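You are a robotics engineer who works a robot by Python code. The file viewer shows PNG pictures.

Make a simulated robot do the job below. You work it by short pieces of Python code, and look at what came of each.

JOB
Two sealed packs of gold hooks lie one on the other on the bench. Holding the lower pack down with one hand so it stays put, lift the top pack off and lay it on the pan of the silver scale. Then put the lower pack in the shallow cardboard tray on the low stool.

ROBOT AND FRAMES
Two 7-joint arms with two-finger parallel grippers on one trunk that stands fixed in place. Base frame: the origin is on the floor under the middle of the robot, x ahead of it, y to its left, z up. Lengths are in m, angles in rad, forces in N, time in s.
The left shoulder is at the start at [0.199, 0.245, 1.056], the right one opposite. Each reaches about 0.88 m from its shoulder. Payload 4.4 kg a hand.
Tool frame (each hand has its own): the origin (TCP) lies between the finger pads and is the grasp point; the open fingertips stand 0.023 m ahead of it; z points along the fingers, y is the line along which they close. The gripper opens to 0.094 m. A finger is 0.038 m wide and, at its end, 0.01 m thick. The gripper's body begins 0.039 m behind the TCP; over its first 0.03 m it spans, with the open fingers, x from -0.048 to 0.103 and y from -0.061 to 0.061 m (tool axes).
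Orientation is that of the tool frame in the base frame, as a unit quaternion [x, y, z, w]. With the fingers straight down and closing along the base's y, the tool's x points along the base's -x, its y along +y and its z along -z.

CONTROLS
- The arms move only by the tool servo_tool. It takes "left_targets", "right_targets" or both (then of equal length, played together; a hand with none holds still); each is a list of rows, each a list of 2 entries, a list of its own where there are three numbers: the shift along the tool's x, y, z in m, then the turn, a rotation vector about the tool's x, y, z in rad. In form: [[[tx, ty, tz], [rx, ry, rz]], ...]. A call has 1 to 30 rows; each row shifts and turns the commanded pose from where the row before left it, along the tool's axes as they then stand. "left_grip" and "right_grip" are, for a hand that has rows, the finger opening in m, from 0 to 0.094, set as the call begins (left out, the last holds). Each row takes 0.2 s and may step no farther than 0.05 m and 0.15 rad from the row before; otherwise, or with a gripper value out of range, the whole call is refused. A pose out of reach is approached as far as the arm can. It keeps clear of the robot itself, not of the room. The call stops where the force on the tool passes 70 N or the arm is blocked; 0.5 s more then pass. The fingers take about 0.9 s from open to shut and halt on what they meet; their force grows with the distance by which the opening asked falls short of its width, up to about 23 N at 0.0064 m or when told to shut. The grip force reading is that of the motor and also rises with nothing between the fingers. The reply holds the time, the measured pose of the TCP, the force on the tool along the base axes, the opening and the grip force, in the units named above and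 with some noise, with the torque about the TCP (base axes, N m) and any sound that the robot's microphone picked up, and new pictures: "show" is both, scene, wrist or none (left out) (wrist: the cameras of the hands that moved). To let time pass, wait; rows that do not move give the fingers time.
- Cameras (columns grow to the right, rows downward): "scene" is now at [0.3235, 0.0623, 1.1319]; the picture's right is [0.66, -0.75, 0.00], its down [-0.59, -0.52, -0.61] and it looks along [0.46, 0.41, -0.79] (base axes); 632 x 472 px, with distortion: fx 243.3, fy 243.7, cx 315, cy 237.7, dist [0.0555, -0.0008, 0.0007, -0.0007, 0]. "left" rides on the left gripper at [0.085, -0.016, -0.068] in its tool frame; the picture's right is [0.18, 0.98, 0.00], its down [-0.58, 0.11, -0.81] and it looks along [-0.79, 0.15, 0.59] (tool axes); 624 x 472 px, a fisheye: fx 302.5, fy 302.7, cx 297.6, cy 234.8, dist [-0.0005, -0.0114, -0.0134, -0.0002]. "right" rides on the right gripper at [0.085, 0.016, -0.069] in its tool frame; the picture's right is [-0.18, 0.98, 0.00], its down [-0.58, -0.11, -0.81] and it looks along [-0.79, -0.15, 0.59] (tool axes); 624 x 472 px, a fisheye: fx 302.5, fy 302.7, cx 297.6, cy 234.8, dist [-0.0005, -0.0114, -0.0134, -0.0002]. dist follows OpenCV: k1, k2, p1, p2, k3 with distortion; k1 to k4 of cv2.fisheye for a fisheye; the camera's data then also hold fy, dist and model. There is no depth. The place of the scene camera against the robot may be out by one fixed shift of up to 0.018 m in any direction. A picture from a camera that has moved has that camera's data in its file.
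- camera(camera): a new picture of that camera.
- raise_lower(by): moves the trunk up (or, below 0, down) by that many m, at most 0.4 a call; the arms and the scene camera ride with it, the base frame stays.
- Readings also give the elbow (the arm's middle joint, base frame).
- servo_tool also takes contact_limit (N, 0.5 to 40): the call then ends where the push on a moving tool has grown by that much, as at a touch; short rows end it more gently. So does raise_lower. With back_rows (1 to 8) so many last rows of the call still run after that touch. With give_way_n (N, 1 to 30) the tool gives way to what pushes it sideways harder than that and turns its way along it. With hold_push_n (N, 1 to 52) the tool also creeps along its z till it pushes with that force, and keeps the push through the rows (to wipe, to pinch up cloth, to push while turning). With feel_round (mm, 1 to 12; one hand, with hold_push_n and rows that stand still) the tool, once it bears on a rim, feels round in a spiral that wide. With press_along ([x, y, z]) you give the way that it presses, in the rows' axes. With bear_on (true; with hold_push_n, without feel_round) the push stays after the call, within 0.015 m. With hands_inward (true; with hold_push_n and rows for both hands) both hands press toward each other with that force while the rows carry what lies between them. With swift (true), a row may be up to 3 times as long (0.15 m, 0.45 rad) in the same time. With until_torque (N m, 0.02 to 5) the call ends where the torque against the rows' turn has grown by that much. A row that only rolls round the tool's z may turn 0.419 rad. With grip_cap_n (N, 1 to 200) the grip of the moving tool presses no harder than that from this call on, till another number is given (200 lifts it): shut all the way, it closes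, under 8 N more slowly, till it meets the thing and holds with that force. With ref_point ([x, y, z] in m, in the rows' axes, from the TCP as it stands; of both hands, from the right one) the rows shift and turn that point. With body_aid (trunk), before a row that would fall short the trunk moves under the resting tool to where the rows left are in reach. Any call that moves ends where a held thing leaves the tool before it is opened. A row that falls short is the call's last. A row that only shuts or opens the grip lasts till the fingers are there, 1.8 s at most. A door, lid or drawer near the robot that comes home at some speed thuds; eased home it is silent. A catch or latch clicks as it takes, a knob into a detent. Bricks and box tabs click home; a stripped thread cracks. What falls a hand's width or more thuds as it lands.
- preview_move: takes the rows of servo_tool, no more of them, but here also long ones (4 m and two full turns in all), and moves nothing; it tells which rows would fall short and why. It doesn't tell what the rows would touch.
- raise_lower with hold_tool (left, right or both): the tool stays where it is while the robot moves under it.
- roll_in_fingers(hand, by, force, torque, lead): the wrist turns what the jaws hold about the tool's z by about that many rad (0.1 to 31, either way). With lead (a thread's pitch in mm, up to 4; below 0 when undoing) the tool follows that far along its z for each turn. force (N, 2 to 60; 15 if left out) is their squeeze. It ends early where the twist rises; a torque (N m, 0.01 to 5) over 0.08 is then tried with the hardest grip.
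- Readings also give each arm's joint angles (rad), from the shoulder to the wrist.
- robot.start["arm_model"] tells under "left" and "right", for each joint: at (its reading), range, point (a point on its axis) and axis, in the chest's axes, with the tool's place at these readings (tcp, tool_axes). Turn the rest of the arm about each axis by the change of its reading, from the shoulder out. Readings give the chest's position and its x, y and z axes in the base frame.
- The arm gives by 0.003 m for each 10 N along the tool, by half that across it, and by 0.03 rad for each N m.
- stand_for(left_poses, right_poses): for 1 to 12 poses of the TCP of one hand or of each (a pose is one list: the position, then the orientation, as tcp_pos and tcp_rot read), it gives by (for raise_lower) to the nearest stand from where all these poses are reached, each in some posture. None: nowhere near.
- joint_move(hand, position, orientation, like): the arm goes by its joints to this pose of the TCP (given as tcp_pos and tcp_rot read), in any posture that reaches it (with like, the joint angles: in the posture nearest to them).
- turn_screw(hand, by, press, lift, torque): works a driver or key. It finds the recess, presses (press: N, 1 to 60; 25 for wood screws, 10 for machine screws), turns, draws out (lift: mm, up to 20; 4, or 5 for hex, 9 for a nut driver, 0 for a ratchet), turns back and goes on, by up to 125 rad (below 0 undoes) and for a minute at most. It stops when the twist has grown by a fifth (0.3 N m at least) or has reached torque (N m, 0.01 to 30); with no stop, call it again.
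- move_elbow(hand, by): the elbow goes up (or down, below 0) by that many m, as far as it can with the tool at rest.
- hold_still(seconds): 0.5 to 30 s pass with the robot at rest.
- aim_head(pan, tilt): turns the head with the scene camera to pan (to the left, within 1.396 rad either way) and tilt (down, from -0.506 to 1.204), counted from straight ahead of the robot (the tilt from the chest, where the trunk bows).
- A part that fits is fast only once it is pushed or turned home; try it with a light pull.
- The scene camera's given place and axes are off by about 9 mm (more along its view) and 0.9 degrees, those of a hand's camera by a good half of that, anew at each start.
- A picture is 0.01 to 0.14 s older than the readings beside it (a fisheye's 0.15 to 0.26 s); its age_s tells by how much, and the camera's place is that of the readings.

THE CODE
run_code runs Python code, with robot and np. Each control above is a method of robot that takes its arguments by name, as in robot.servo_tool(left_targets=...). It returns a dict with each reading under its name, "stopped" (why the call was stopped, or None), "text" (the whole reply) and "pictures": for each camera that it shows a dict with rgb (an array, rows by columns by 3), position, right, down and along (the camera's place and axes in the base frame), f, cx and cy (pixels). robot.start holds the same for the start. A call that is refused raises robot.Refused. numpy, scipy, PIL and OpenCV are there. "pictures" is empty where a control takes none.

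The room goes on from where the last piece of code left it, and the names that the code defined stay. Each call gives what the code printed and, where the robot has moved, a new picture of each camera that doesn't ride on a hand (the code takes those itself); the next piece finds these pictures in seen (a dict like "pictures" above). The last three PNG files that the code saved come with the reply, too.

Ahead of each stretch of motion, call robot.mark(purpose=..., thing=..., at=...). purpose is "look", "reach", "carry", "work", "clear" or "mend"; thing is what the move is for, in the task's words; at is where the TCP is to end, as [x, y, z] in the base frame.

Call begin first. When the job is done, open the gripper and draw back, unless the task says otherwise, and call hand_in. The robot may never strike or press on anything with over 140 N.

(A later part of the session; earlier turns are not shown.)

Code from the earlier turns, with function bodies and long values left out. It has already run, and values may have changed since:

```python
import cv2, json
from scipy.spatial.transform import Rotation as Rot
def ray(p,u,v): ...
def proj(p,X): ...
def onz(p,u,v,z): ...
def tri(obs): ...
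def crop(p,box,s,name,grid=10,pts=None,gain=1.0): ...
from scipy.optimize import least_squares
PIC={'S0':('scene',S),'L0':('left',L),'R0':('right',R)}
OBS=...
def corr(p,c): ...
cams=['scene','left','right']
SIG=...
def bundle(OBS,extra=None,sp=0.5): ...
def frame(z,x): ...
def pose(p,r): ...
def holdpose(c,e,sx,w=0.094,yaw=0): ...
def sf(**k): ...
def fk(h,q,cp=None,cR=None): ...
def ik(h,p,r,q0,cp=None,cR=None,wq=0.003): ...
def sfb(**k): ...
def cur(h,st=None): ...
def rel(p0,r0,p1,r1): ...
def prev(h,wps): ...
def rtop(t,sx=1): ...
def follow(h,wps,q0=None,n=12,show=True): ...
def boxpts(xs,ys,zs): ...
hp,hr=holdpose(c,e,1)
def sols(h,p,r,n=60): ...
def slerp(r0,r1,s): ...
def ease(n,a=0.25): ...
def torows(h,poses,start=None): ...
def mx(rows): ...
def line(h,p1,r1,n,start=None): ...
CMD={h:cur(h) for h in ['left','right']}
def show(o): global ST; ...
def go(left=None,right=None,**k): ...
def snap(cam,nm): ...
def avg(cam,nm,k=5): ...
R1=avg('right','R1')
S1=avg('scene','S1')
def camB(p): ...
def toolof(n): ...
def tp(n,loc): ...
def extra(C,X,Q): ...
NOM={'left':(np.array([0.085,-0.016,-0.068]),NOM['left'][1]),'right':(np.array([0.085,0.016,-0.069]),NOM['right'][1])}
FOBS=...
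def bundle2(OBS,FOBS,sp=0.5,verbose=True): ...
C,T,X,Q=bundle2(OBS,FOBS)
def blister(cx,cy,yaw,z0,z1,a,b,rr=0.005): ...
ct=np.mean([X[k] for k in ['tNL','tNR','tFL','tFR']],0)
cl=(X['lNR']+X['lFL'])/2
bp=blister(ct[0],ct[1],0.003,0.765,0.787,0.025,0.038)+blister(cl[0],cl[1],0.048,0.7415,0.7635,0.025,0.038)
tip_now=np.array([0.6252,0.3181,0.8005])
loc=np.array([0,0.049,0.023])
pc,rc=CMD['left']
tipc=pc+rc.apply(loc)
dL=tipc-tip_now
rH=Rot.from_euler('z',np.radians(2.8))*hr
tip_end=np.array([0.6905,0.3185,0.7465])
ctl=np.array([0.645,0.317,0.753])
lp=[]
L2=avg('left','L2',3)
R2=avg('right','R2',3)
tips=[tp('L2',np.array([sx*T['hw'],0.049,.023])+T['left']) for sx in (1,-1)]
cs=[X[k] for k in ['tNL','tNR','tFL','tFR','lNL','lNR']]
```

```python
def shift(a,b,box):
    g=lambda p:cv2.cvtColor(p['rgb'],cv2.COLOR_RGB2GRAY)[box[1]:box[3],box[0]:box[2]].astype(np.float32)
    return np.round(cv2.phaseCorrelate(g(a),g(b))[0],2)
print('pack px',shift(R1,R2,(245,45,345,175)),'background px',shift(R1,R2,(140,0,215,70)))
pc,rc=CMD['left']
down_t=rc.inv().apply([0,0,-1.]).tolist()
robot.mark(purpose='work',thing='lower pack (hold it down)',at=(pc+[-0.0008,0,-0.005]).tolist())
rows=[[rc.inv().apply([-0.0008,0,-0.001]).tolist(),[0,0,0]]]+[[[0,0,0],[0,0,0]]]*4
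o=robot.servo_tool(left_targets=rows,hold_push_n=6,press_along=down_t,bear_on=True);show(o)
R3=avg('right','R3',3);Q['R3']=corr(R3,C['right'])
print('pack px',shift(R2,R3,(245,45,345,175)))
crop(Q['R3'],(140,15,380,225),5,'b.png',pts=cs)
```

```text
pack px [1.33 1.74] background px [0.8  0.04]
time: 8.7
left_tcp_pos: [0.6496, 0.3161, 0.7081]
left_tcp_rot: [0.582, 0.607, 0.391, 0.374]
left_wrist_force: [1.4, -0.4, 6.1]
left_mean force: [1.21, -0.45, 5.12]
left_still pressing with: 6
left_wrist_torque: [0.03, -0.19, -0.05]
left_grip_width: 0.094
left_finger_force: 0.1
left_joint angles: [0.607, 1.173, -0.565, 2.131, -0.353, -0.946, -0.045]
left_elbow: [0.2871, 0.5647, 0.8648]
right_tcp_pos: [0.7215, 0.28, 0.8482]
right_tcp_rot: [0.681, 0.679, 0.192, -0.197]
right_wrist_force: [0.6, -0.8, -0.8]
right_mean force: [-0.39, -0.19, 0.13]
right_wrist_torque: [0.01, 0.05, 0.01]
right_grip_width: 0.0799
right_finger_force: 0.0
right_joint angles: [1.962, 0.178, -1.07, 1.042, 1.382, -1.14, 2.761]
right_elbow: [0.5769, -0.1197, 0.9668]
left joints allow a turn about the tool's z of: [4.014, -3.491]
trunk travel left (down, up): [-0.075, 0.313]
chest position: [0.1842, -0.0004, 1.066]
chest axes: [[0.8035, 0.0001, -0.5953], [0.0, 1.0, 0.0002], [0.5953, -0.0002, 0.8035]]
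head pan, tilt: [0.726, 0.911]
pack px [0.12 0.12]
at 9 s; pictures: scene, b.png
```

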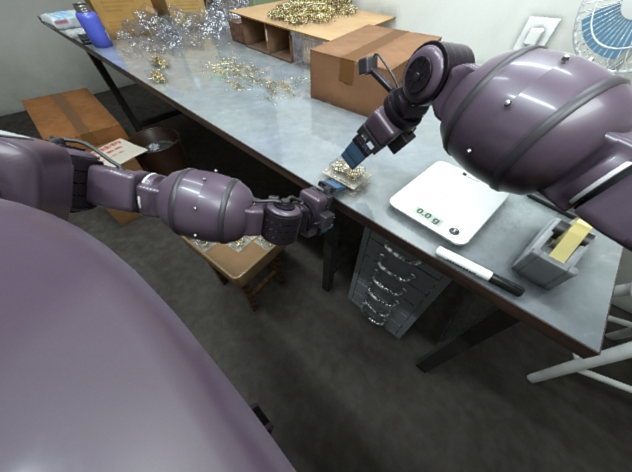

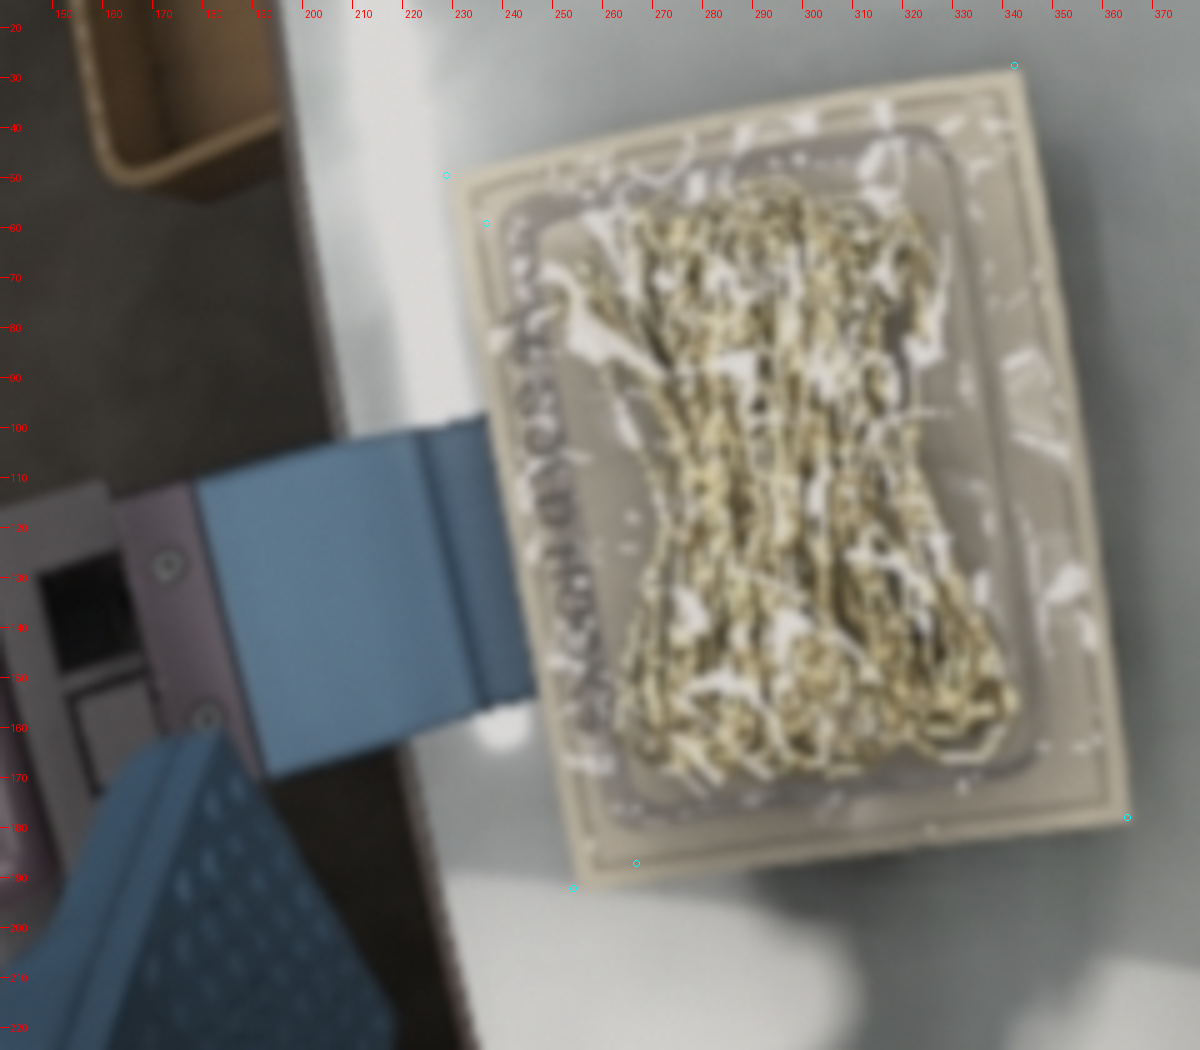

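```python
pc,rc=CMD['right']
g=pc+np.array([-0.003,0.039,-0.0515])
robot.mark(purpose='reach',thing='top pack',at=g.tolist())
ctl=pc+np.array([-0.003,0.030,-0.018])
rp=[((1-s)**2*pc+2*s*(1-s)*ctl+s*s*g,rc) for s in ease(8,0.4)]
print(robot.preview_move(right_targets=torows('right',rp))['text'])
o=go(right=rp,right_grip=0.063)
R4=avg('right','R4',3);Q['R4']=corr(R4,C['right']);L4=avg('left','L4',3);Q['L4']=corr(L4,C['left'])
print([tp('R4',np.array([sx*T['hw'],sy*0.0335,.023])+T['right']).round(4) for sx in (1,-1) for sy in (1,-1)])
crop(Q['R4'],(100,30,500,330),3,'b.png',pts=cs,grid=20)
crop(Q['L4'],(360,40,590,280),4,'a.png',pts=cs)
```

```text
every row is in reach
time: 10.8
left_tcp_pos: [0.6494, 0.3156, 0.7081]
left_tcp_rot: [0.581, 0.608, 0.39, 0.374]
left_wrist_force: [0.1, 1.2, 4.3]
left_still pressing with: 6
left_wrist_torque: [0.02, -0.2, 0.01]
left_grip_width: 0.094
left_finger_force: 0.0
left_joint angles: [0.607, 1.169, -0.565, 2.131, -0.353, -0.949, -0.045]
left_elbow: [0.2885, 0.5635, 0.8669]
right_tcp_pos: [0.7202, 0.3186, 0.7983]
right_tcp_rot: [0.681, 0.679, 0.192, -0.197]
right_wrist_force: [-0.8, 0.0, 0.2]
right_wrist_torque: [-0.02, 0.03, -0.03]
right_grip_width: 0.0629
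right_finger_force: 0.0
right_joint angles: [1.944, 0.019, -1.072, 0.796, 1.361, -1.065, 2.648]
right_elbow: [0.5516, -0.0717, 0.9545]
right joints allow a turn about the tool's z of: [0.349, -0.349]
trunk travel left (down, up): [-0.075, 0.313]
chest position: [0.1842, -0.0002, 1.066]
chest axes: [[0.8035, 0.0, -0.5953], [0.0, 1.0, 0.0], [0.5953, 0.0, 0.8035]]
head pan, tilt: [0.726, 0.911]
right off [ 0.0012 -0.0003 -0.0016] [-0.001  0.008 -0.001]
[array([0.7557, 0.347 , 0.789 ]), array([0.6887, 0.3472, 0.7894]), array([0.7555, 0.3152, 0.7692]), array([0.6885, 0.3154, 0.7696])]
at 11 s; pictures: scene, b.png, a.png
```

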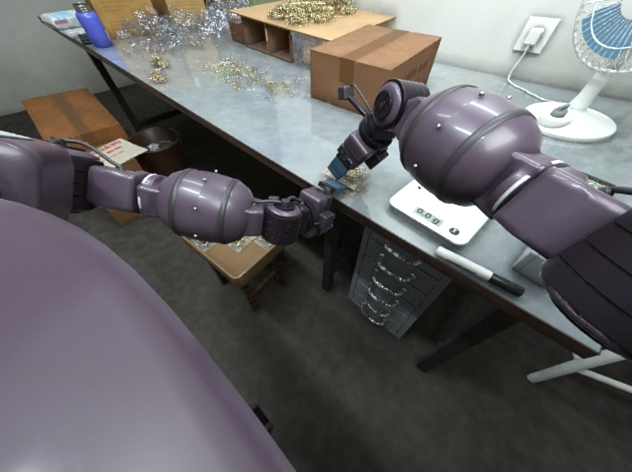

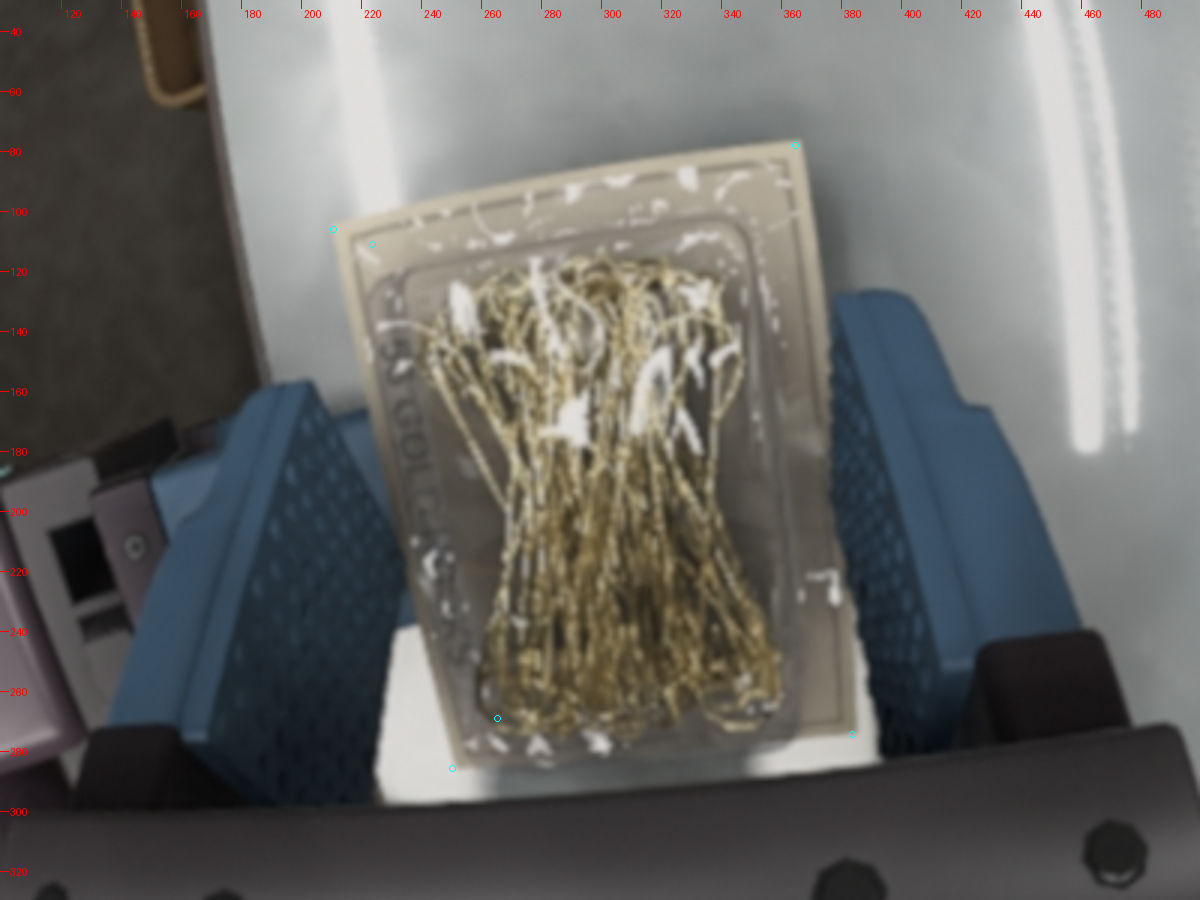

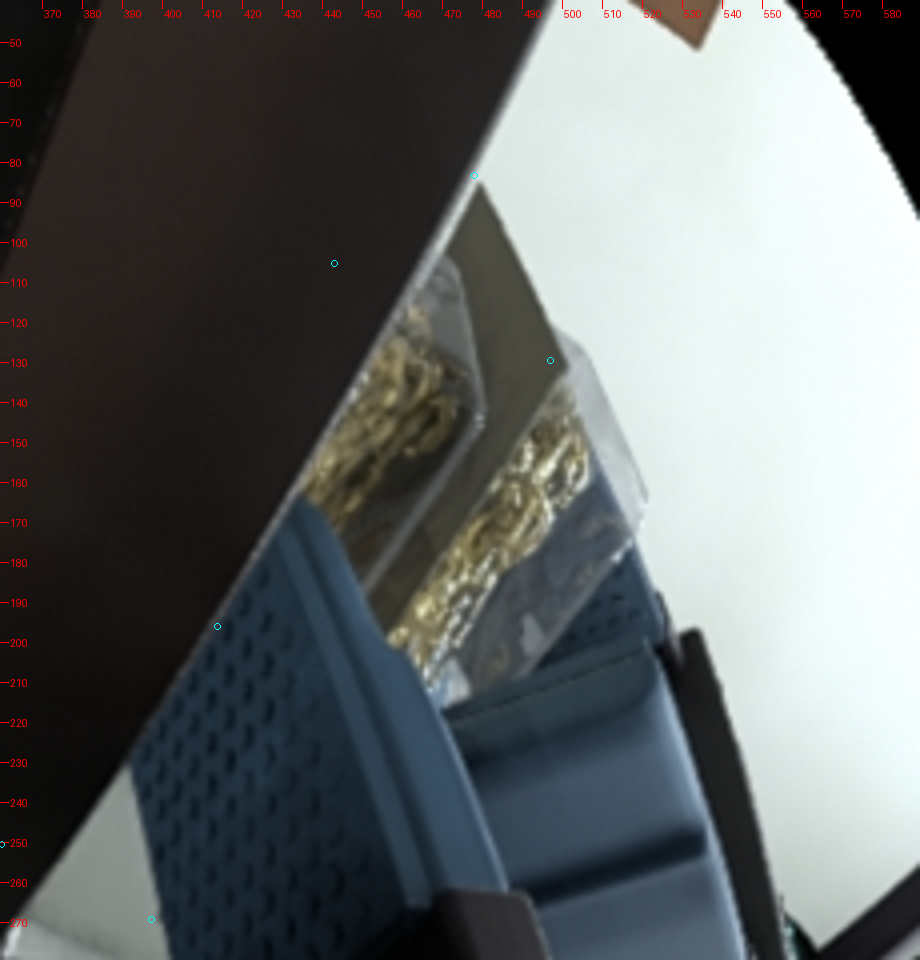

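```python
Z=[[0,0,0],[0,0,0]]
o=robot.servo_tool(right_targets=[Z],right_grip=0.0,grip_cap_n=10);show(o)
if 0.040<o['right_grip_width']<0.056:
    pc,rc=CMD['right']
    up=pc+[0.001,-0.004,0.045]
    robot.mark(purpose='carry',thing='top pack',at=up.tolist())
    o=go(right=line('right',up,rc,6))
R5=avg('right','R5',3);Q['R5']=corr(R5,C['right']);L5=avg('left','L5',3);Q['L5']=corr(L5,C['left'])
crop(Q['R5'],(100,10,500,330),3,'b.png',pts=cs,grid=20)
crop(Q['L5'],(360,40,610,280),4,'a.png',pts=cs)
```

```text
time: 12.3
left_tcp_pos: [0.6501, 0.3155, 0.7083]
left_tcp_rot: [0.582, 0.608, 0.39, 0.375]
left_wrist_force: [1.1, -1.1, 5.7]
left_mean force: [0.42, 0.49, 5.52]
left_still pressing with: 6
left_wrist_torque: [0.05, -0.24, -0.01]
left_grip_width: 0.094
left_finger_force: 0.1
left_joint angles: [0.607, 1.169, -0.565, 2.131, -0.353, -0.949, -0.045]
left_elbow: [0.2869, 0.5621, 0.8656]
right_tcp_pos: [0.7191, 0.3181, 0.7985]
right_tcp_rot: [0.681, 0.678, 0.193, -0.197]
right_wrist_force: [0.1, 0.2, -0.9]
right_mean force: [0.17, -0.17, 0.08]
right_wrist_torque: [0.0, 0.01, 0.01]
right_grip_width: 0.0496
right_finger_force: 8.9
right_joint angles: [1.943, 0.023, -1.072, 0.803, 1.358, -1.065, 2.649]
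right_elbow: [0.5513, -0.07, 0.9536]
right joints allow a turn about the tool's z of: [0.349, -0.349]
trunk travel left (down, up): [-0.075, 0.313]
chest position: [0.1843, -0.0004, 1.066]
chest axes: [[0.8034, 0.0002, -0.5954], [-0.0001, 1.0, 0.0002], [0.5954, -0.0002, 0.8034]]
head pan, tilt: [0.726, 0.911]
time: 13.9
left_tcp_pos: [0.6499, 0.3158, 0.7083]
left_tcp_rot: [0.582, 0.607, 0.391, 0.375]
left_wrist_force: [-0.2, -0.4, 6.3]
left_still pressing with: 6
left_wrist_torque: [0.03, -0.24, -0.04]
left_grip_width: 0.094
left_finger_force: 0.1
left_joint angles: [0.606, 1.175, -0.562, 2.135, -0.353, -0.948, -0.045]
left_elbow: [0.2889, 0.5646, 0.8652]
right_tcp_pos: [0.7214, 0.3136, 0.8424]
right_tcp_rot: [0.681, 0.678, 0.193, -0.197]
right_wrist_force: [0.3, 0.2, 0.3]
right_wrist_torque: [-0.03, -0.01, -0.02]
right_grip_width: 0.0496
right_finger_force: 9.0
right_joint angles: [1.998, 0.072, -1.065, 0.888, 1.382, -1.119, 2.714]
right_elbow: [0.5665, -0.083, 0.9712]
right joints allow a turn about the tool's z of: [0.349, -2.618]
trunk travel left (down, up): [-0.075, 0.313]
chest position: [0.1851, -0.0015, 1.0662]
chest axes: [[0.8015, 0.0001, -0.598], [0.0, 1.0, 0.0002], [0.598, -0.0002, 0.8015]]
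head pan, tilt: [0.726, 0.911]
right off [ 0.0014 -0.0013 -0.0025] [ 0.     0.007 -0.003]
at 14 s; pictures: scene, b.png, a.png
```

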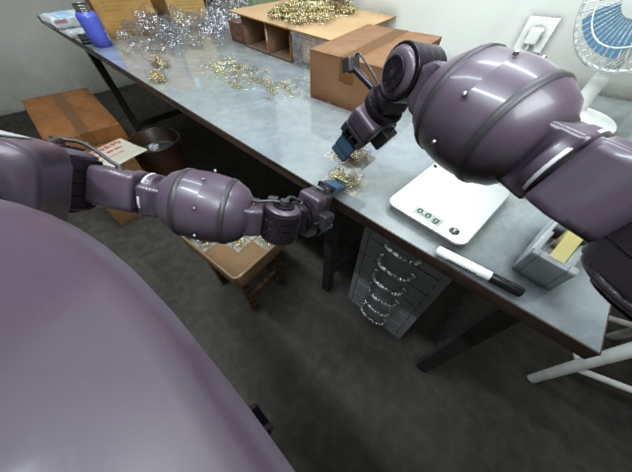

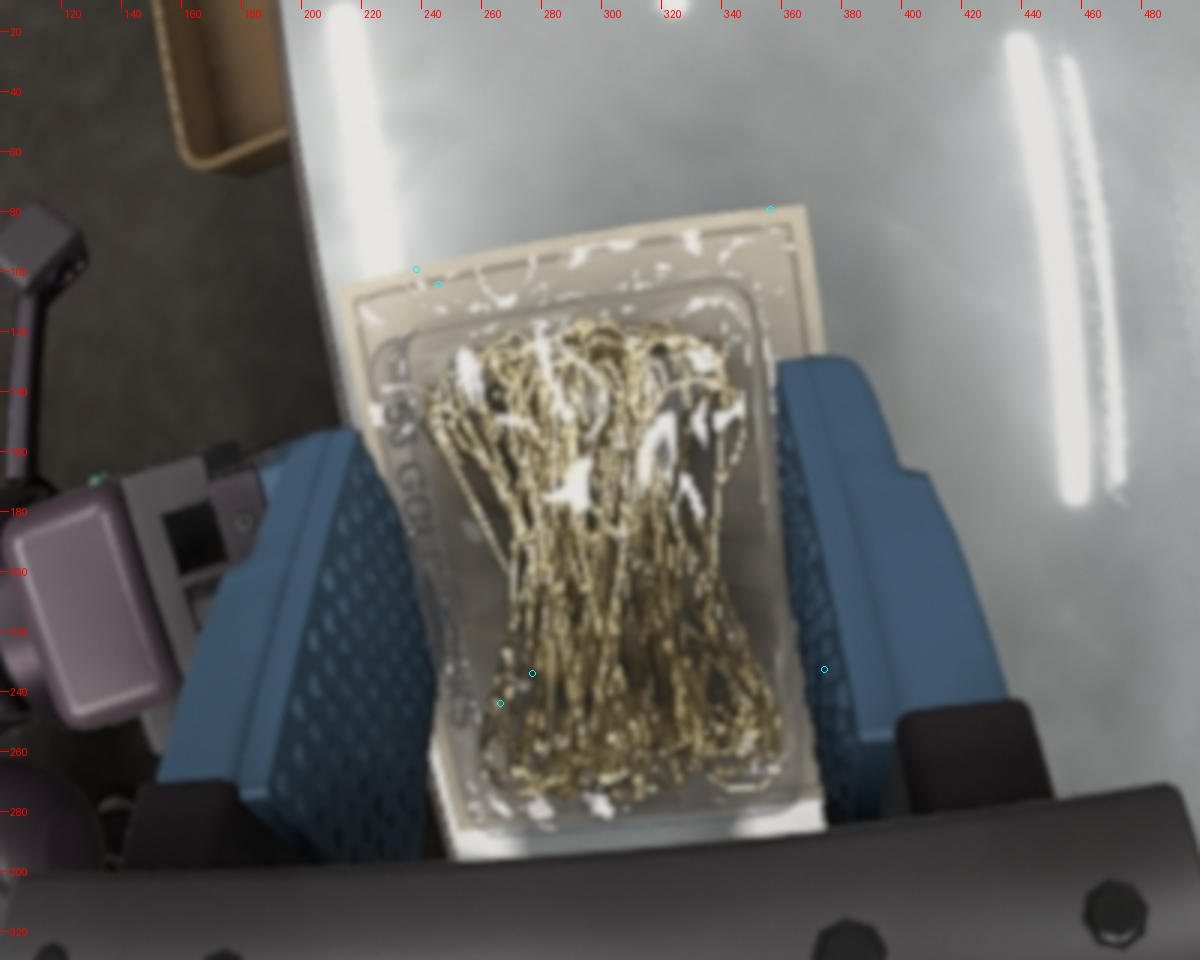

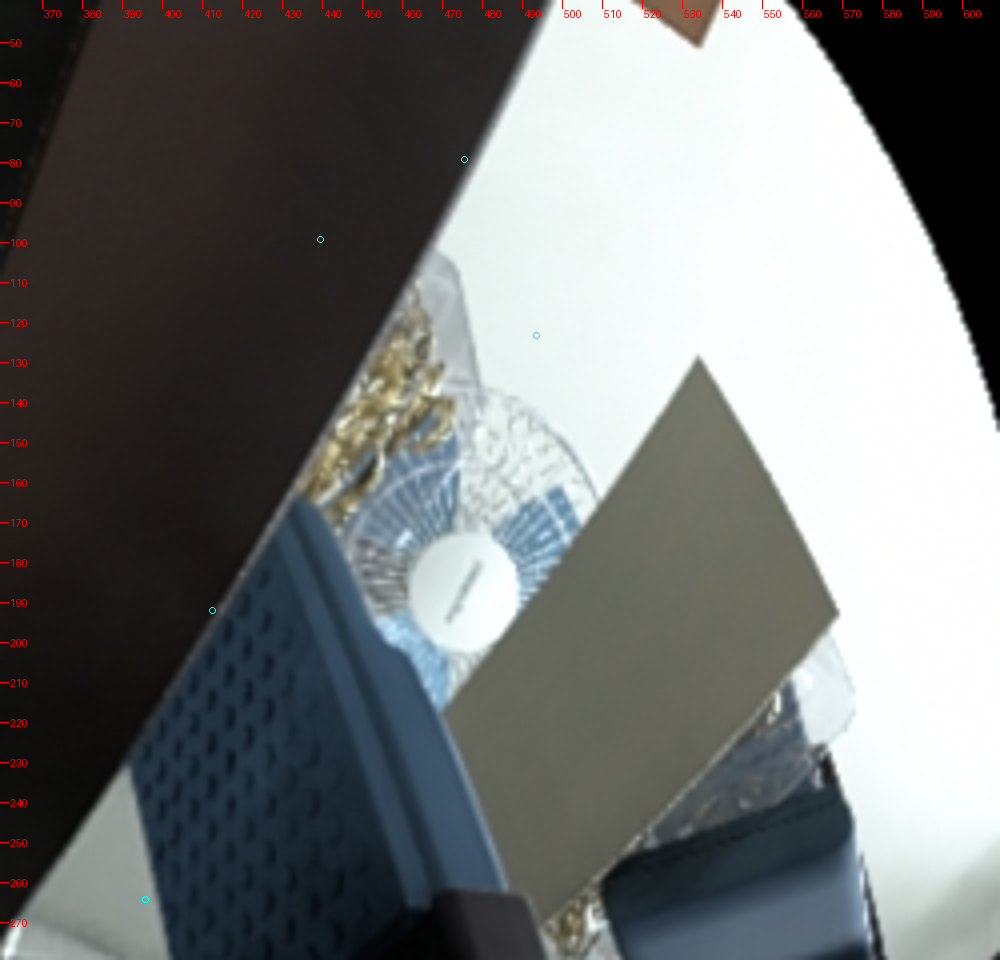

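```python
Q['S1']=corr(S1,C['scene'])
zs=0.7605
pl=[[0.82,0.108,zs]]+boxpts([0.82-0.036,0.82+0.036],[0.108-0.048,0.108+0.048],[zs])
crop(Q['S1'],(380,150,610,310),5,'a.png',pts=pl)
crop(Q['R0'],(240,150,450,300),5,'b.png',pts=pl)
print([np.round(onz(Q['R0'],u,v,zs),3) for u,v in [(337,193),(339,269),(420,262),(410,189),(374,208),(410,206)]])
print([np.round(onz(Q['S1'],u,v,zs),3) for u,v in [(387,201),(438,159),(461,247),(510,197)]])
print('tape',tri([(Q['R0'],277,275),(Q['L0'],25,243)]),tri([(Q['R0'],287,234),(Q['L0'],20,212)]))
```

```text
[array([0.695, 0.034, 0.76 ]), array([0.918, 0.019, 0.76 ]), array([0.925, 0.189, 0.76 ]), array([0.703, 0.142, 0.76 ]), array([0.738, 0.088, 0.76 ]), array([0.742, 0.146, 0.76 ])]
[array([0.708, 0.199, 0.76 ]), array([0.922, 0.188, 0.76 ]), array([0.694, 0.036, 0.76 ]), array([0.891, 0.016, 0.76 ])]
tape (array([ 0.82282497, -0.08447075,  0.81413274]), [array([-0. , -0.1]), array([0. , 0.1])]) (array([ 0.72896525, -0.04641746,  0.7978587 ]), [array([-0.1, -0.6]), array([-0. ,  0.5])])
at 14 s; pictures: a.png, b.png
```

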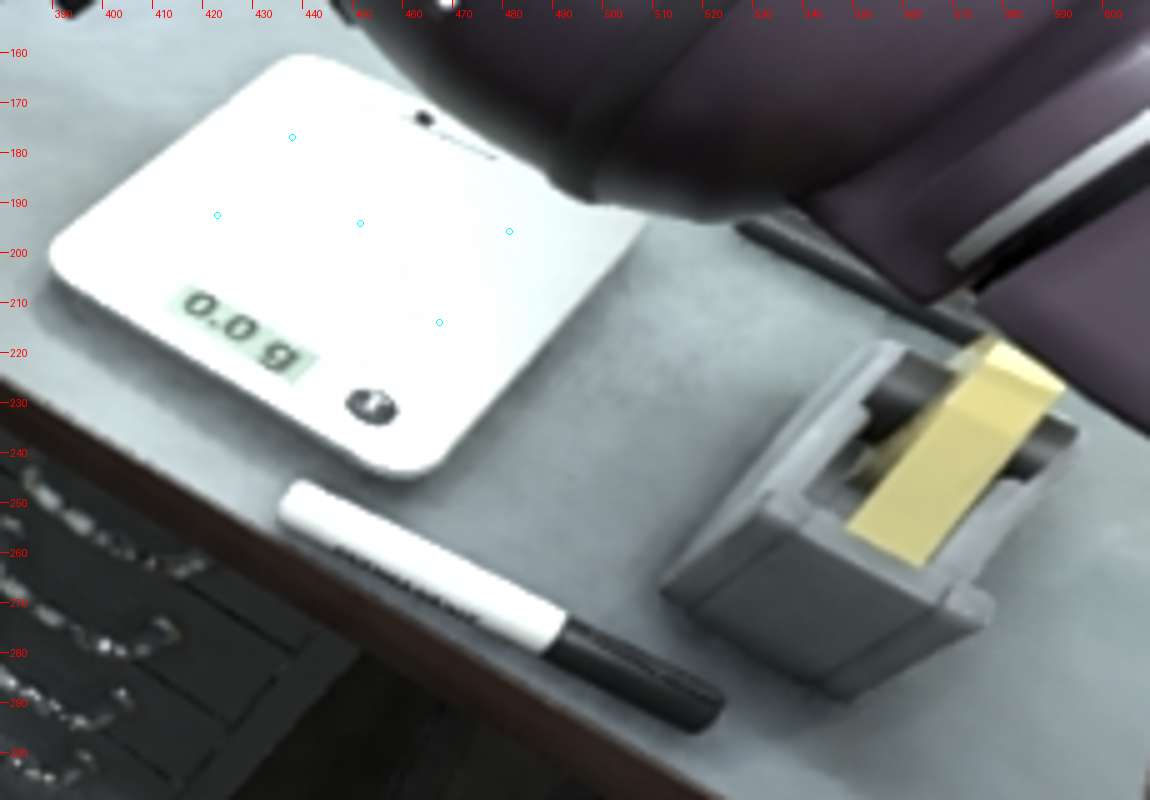

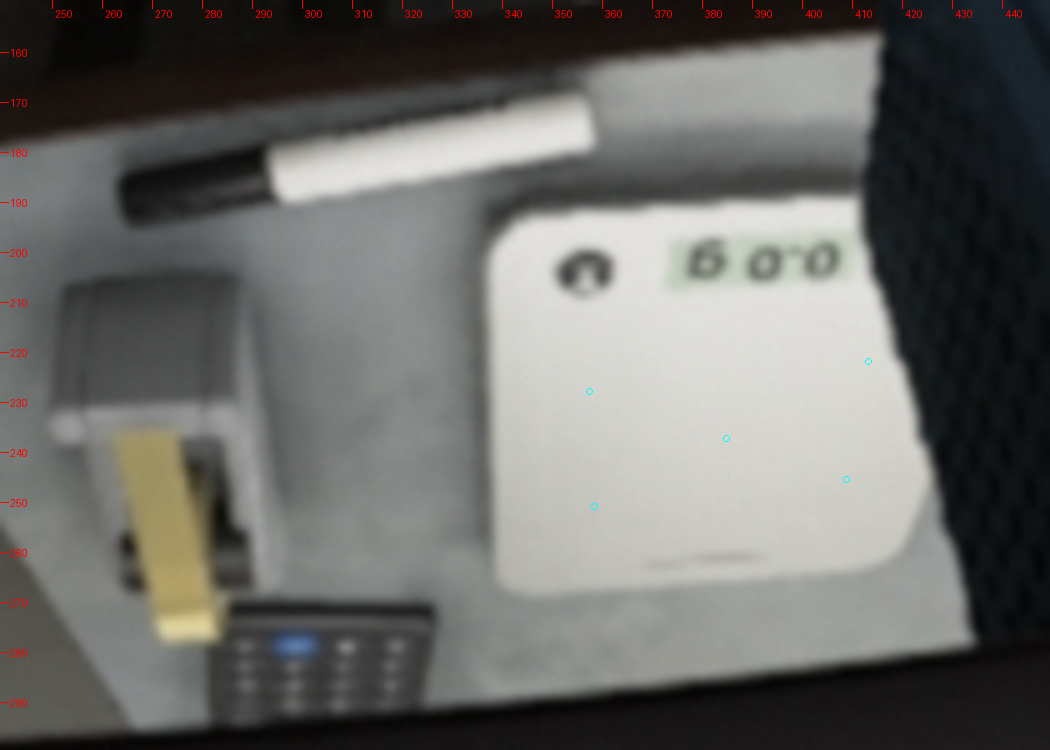

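```python
pc,rc=CMD['right']
place=np.array([0.810,0.110,0.7965]); rP=Rot.from_euler('z',np.radians(-3))*rc
ab=place+[0,0,0.011]
c1=pc+[0.02,-0.06,0.012]; c2=ab+[-0.004,0.01,0.045]
rp=[((1-s)**3*pc+3*s*(1-s)**2*c1+3*s*s*(1-s)*c2+s**3*ab,slerp(rc,rP,s)) for s in ease(12,0.35)]
print(mx(torows('right',rp)),robot.preview_move(right_targets=torows('right',rp+[(place,rP)]))['text'])
robot.mark(purpose='carry',thing='top pack to the pan of the silver scale',at=place.tolist())
o=go(right=rp)
if not o['stopped']:
    dl=[(ab+[0,0,-0.002*(i+1)],rP) for i in range(9)]
    o=go(right=dl,contact_limit=2.0)
R6=avg('right','R6',3);Q['R6']=corr(R6,C['right']);S6=avg('scene','S6',3);Q['S6']=corr(S6,C['scene'])
crop(Q['R6'],(0,0,624,472),2,'b.png',grid=50)
crop(Q['S6'],(300,120,520,270),5,'a.png')
```

```text
(np.float64(0.032), np.float64(0.006)) every row is in reach
time: 16.6
left_tcp_pos: [0.6501, 0.3155, 0.7083]
left_tcp_rot: [0.579, 0.61, 0.392, 0.372]
left_wrist_force: [-1.0, 0.1, 5.6]
left_still pressing with: 6
left_wrist_torque: [0.01, -0.25, 0.02]
left_grip_width: 0.094
left_finger_force: 0.1
left_joint angles: [0.609, 1.171, -0.562, 2.138, -0.351, -0.96, -0.049]
left_elbow: [0.2859, 0.5611, 0.8661]
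right_tcp_pos: [0.8099, 0.1091, 0.804]
right_tcp_rot: [0.697, 0.662, 0.2, -0.19]
right_wrist_force: [0.6, 0.0, 0.1]
right_wrist_torque: [0.01, 0.01, 0.0]
right_grip_width: 0.0496
right_finger_force: 9.2
right_joint angles: [1.806, 0.483, -0.997, 1.145, 1.45, -1.157, 2.539]
right_elbow: [0.5882, -0.2486, 0.9355]
right joints allow a turn about the tool's z of: [0.524, -5.411]
trunk travel left (down, up): [-0.075, 0.313]
chest position: [0.1855, -0.0015, 1.0657]
chest axes: [[0.8005, 0.0001, -0.5993], [0.0, 1.0, 0.0002], [0.5993, -0.0002, 0.8005]]
head pan, tilt: [0.726, 0.911]
right off [-0.0001 -0.0009 -0.0035] [0.    0.    0.001]
time: 18.8
left_tcp_pos: [0.6502, 0.3155, 0.7083]
left_tcp_rot: [0.579, 0.61, 0.392, 0.372]
left_wrist_force: [-0.4, 0.8, 5.9]
left_still pressing with: 6
left_wrist_torque: [-0.02, -0.25, 0.01]
left_grip_width: 0.094
left_finger_force: 0.0
left_joint angles: [0.609, 1.171, -0.562, 2.138, -0.351, -0.96, -0.049]
left_elbow: [0.2859, 0.5611, 0.8661]
right_tcp_pos: [0.8113, 0.1095, 0.7936]
right_tcp_rot: [0.697, 0.662, 0.199, -0.191]
right_wrist_force: [-0.3, -0.7, -0.7]
right_wrist_torque: [0.02, -0.06, 0.0]
right_grip_width: 0.0496
right_finger_force: 8.9
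right_joint angles: [1.794, 0.473, -0.997, 1.129, 1.442, -1.145, 2.525]
right_elbow: [0.588, -0.2455, 0.9302]
right joints allow a turn about the tool's z of: [0.524, -5.411]
trunk travel left (down, up): [-0.075, 0.314]
chest position: [0.1854, -0.0015, 1.0657]
chest axes: [[0.8005, 0.0001, -0.5993], [0.0, 1.0, 0.0002], [0.5993, -0.0001, 0.8005]]
head pan, tilt: [0.726, 0.911]
stopped in row 8 (right hand): the force on the tool changed by as much as was asked; the commanded pose now lies on the row's line, as far along as the tool got
right off [ 0.0013 -0.0005  0.0041] [0.    0.003 0.002]
at 19 s; pictures: scene, b.png, a.png
```

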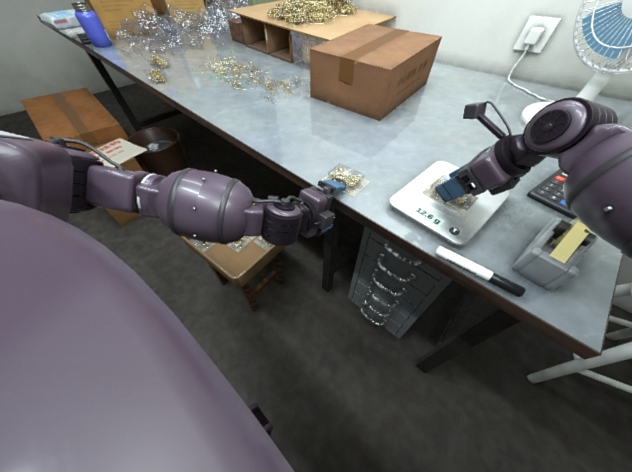

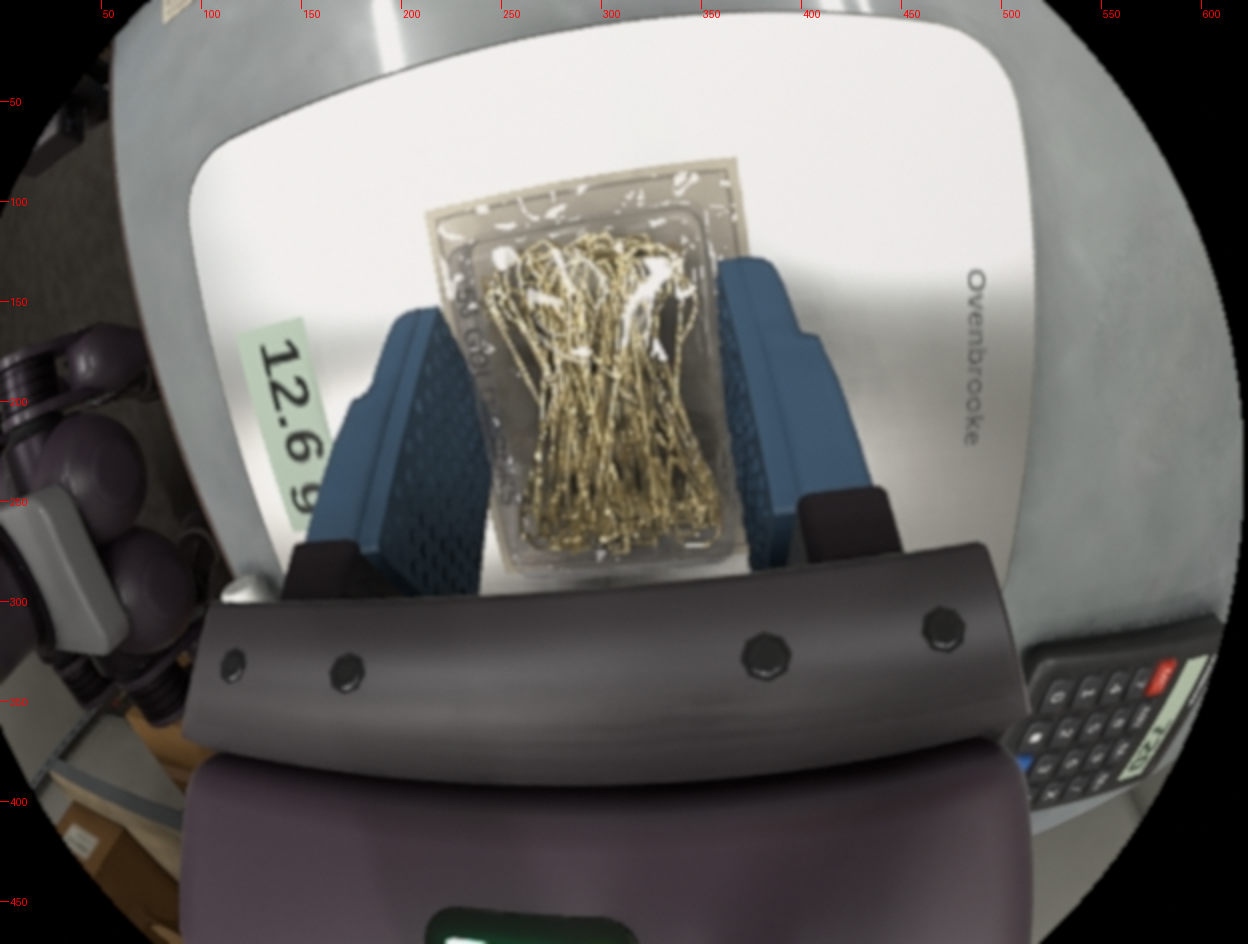

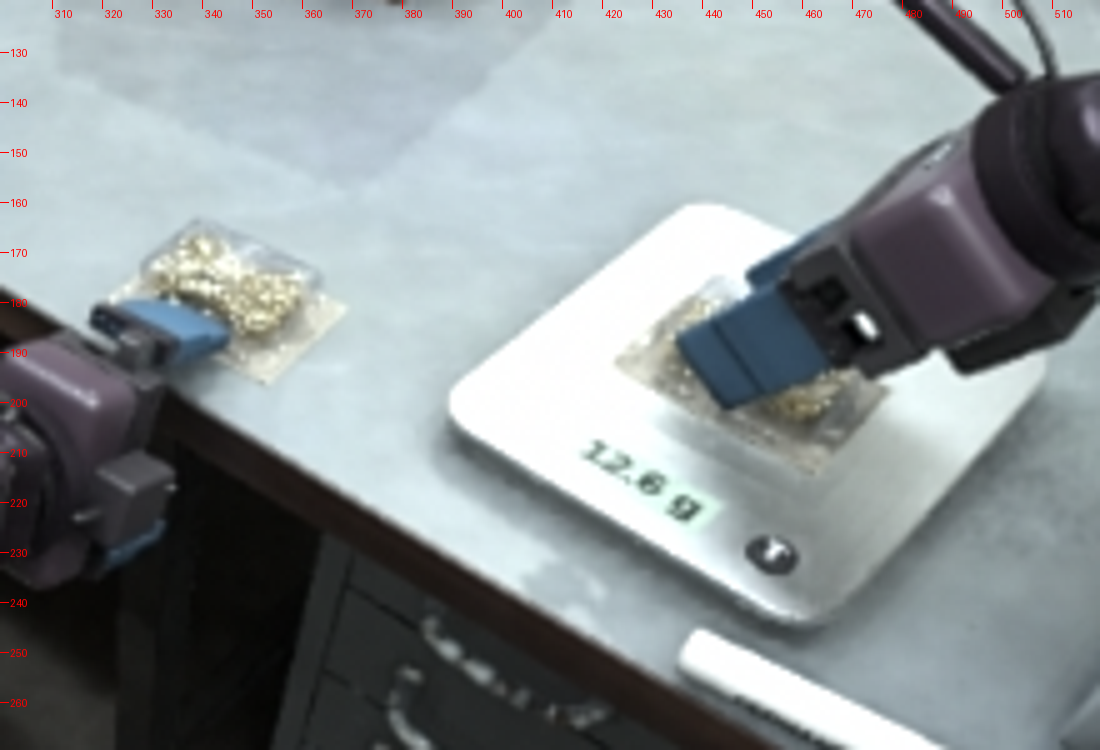

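```python
pc,rc=CMD['right']
end=np.array([0.72,-0.01,0.96])
robot.mark(purpose='clear',thing='top pack',at=end.tolist())
o=robot.servo_tool(right_targets=[Z],right_grip=0.072);show(o)
c1=pc+[0,-0.025,0.08]
rp=[((1-s)**2*pc+2*s*(1-s)*c1+s*s*end,rc) for s in ease(10,0.4)]
print(mx(torows('right',rp)),robot.preview_move(right_targets=torows('right',rp))['text'])
o=go(right=rp)
R7=avg('right','R7',3);Q['R7']=corr(R7,C['right']);S7=avg('scene','S7',3);Q['S7']=corr(S7,C['scene'])
crop(Q['R7'],(0,0,624,472),2,'b.png',grid=50)
crop(Q['S7'],(300,120,520,270),5,'a.png')
```

```text
time: 19.6
left_tcp_pos: [0.6502, 0.3154, 0.7083]
left_tcp_rot: [0.579, 0.61, 0.392, 0.372]
left_wrist_force: [-0.1, -0.3, 4.7]
left_mean force: [-0.63, 0.19, 5.58]
left_still pressing with: 6
left_wrist_torque: [0.05, -0.24, -0.01]
left_grip_width: 0.094
left_finger_force: 0.0
left_joint angles: [0.609, 1.171, -0.562, 2.138, -0.349, -0.96, -0.049]
left_elbow: [0.2859, 0.5611, 0.8661]
right_tcp_pos: [0.8109, 0.1093, 0.7935]
right_tcp_rot: [0.697, 0.662, 0.199, -0.191]
right_wrist_force: [0.1, -0.2, 0.6]
right_mean force: [-0.07, 0.06, -0.24]
right_wrist_torque: [0.02, -0.03, 0.01]
right_grip_width: 0.0715
right_finger_force: 0.1
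right_joint angles: [1.792, 0.475, -0.997, 1.131, 1.442, -1.145, 2.527]
right_elbow: [0.5833, -0.2458, 0.9273]
right joints allow a turn about the tool's z of: [0.524, -5.411]
trunk travel left (down, up): [-0.075, 0.314]
chest position: [0.1854, -0.0015, 1.0657]
chest axes: [[0.8006, 0.0001, -0.5992], [0.0, 1.0, 0.0002], [0.5992, -0.0001, 0.8006]]
head pan, tilt: [0.726, 0.911]
(np.float64(0.0357), np.float64(0.0)) every row is in reach
time: 21.6
left_tcp_pos: [0.6506, 0.3157, 0.7086]
left_tcp_rot: [0.579, 0.609, 0.392, 0.374]
left_wrist_force: [-0.2, -0.8, -0.7]
left_wrist_torque: [-0.01, 0.0, -0.02]
left_grip_width: 0.094
left_finger_force: 0.0
left_joint angles: [0.609, 1.169, -0.56, 2.138, -0.354, -0.958, -0.047]
left_elbow: [0.2872, 0.5655, 0.8645]
right_tcp_pos: [0.7563, 0.0346, 0.9185]
right_tcp_rot: [0.696, 0.663, 0.201, -0.189]
right_wrist_force: [-0.3, 0.2, -0.4]
right_wrist_torque: [0.01, 0.01, -0.03]
right_grip_width: 0.0715
right_finger_force: 0.1
right_joint angles: [1.815, 0.759, -0.894, 1.59, 1.513, -1.311, 2.761]
right_elbow: [0.5841, -0.343, 0.9731]
right joints allow a turn about the tool's z of: [0.175, -5.76]
the right upper arm leant on something, up to 43 N
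trunk travel left (down, up): [-0.075, 0.314]
chest position: [0.1866, 0.001, 1.0655]
chest axes: [[0.8003, -0.0005, -0.5996], [0.0, 1.0, -0.0007], [0.5996, 0.0006, 0.8003]]
head pan, tilt: [0.726, 0.911]
stops so far: 1
stopped in row 9 (right hand): the arm was blocked (upper arm on something outside); the commanded pose is now the measured one
right off [ 0.0363  0.0446 -0.0415] [-0.    -0.006  0.001]
at 22 s; pictures: scene, b.png, a.png
```

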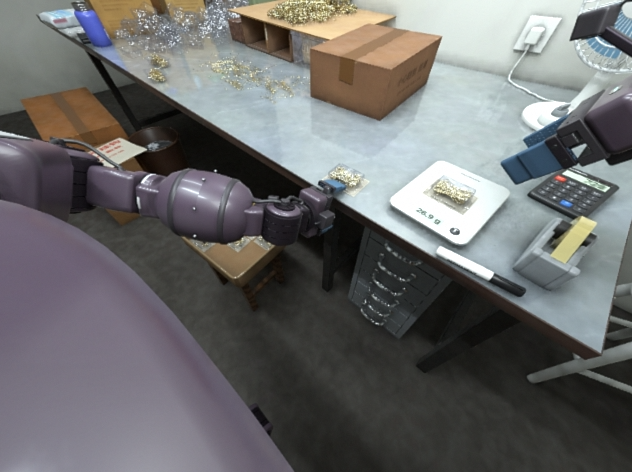

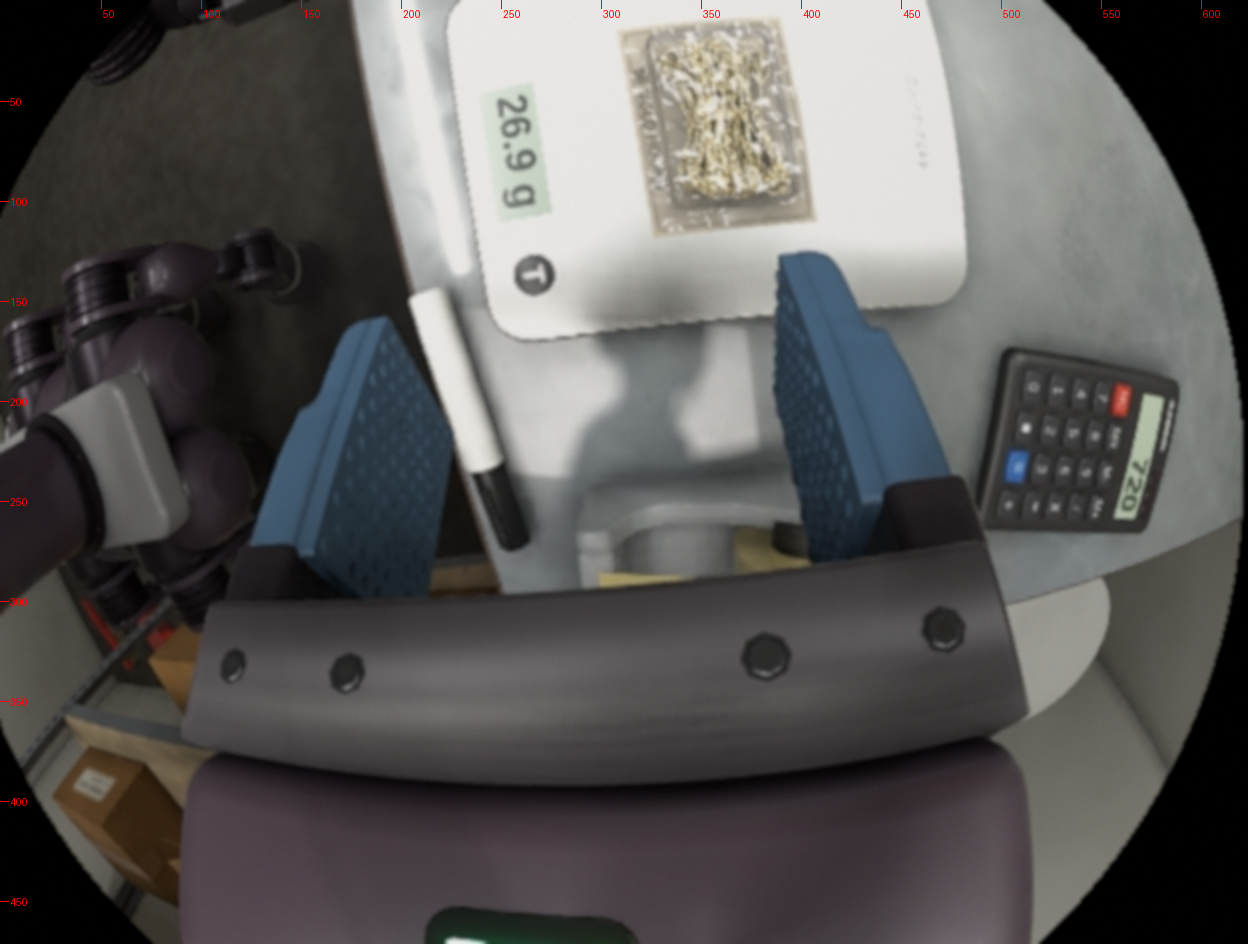

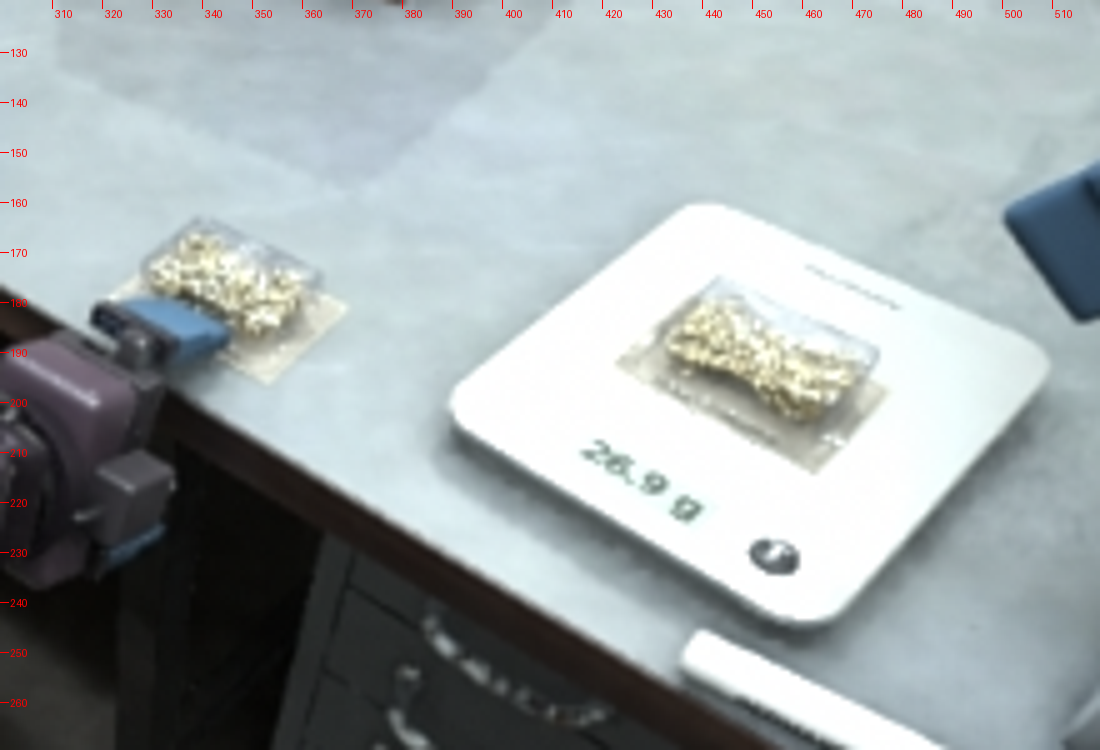

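```python
print('post foot from start picture',onz(Q['R0'],166,17,0.0))
robot.mark(purpose='mend',thing='see what the right upper arm touched',at=cur('right')[0].tolist())
o=robot.aim_head(pan=-0.9,tilt=0.55);show(o)
S8=avg('scene','S8',3);Q['S8']=corr(S8,C['scene'])
crop(Q['S8'],(0,0,632,472),2,'a.png',grid=50,gain=1.2)
crop(Q['R0'],(0,0,220,240),4,'b.png',grid=20,gain=1.6)
```

```text
post foot from start picture [ 0.47196978 -0.45252182  0.        ]
time: 23.7
left_tcp_pos: [0.6501, 0.3152, 0.7084]
left_tcp_rot: [0.579, 0.609, 0.392, 0.374]
left_wrist_force: [-0.1, 0.6, 1.9]
left_wrist_torque: [0.0, -0.06, -0.03]
left_grip_width: 0.094
left_finger_force: 0.1
left_joint angles: [0.611, 1.169, -0.56, 2.136, -0.351, -0.96, -0.049]
left_elbow: [0.2848, 0.5628, 0.8666]
right_tcp_pos: [0.7566, 0.0346, 0.9189]
right_tcp_rot: [0.696, 0.663, 0.201, -0.189]
right_wrist_force: [-0.6, -0.6, 0.3]
right_wrist_torque: [-0.03, 0.01, 0.01]
right_grip_width: 0.0715
right_finger_force: 0.1
right_joint angles: [1.813, 0.759, -0.894, 1.588, 1.515, -1.311, 2.759]
right_elbow: [0.5841, -0.343, 0.9731]
the right upper arm leant on something, up to 13 N
trunk travel left (down, up): [-0.075, 0.314]
chest position: [0.1868, 0.001, 1.0657]
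chest axes: [[0.8007, -0.0004, -0.5991], [0.0, 1.0, -0.0007], [0.5991, 0.0006, 0.8007]]
head pan, tilt: [-0.902, 0.552]
stops so far: 1
at 24 s; pictures: scene, a.png, b.png
```

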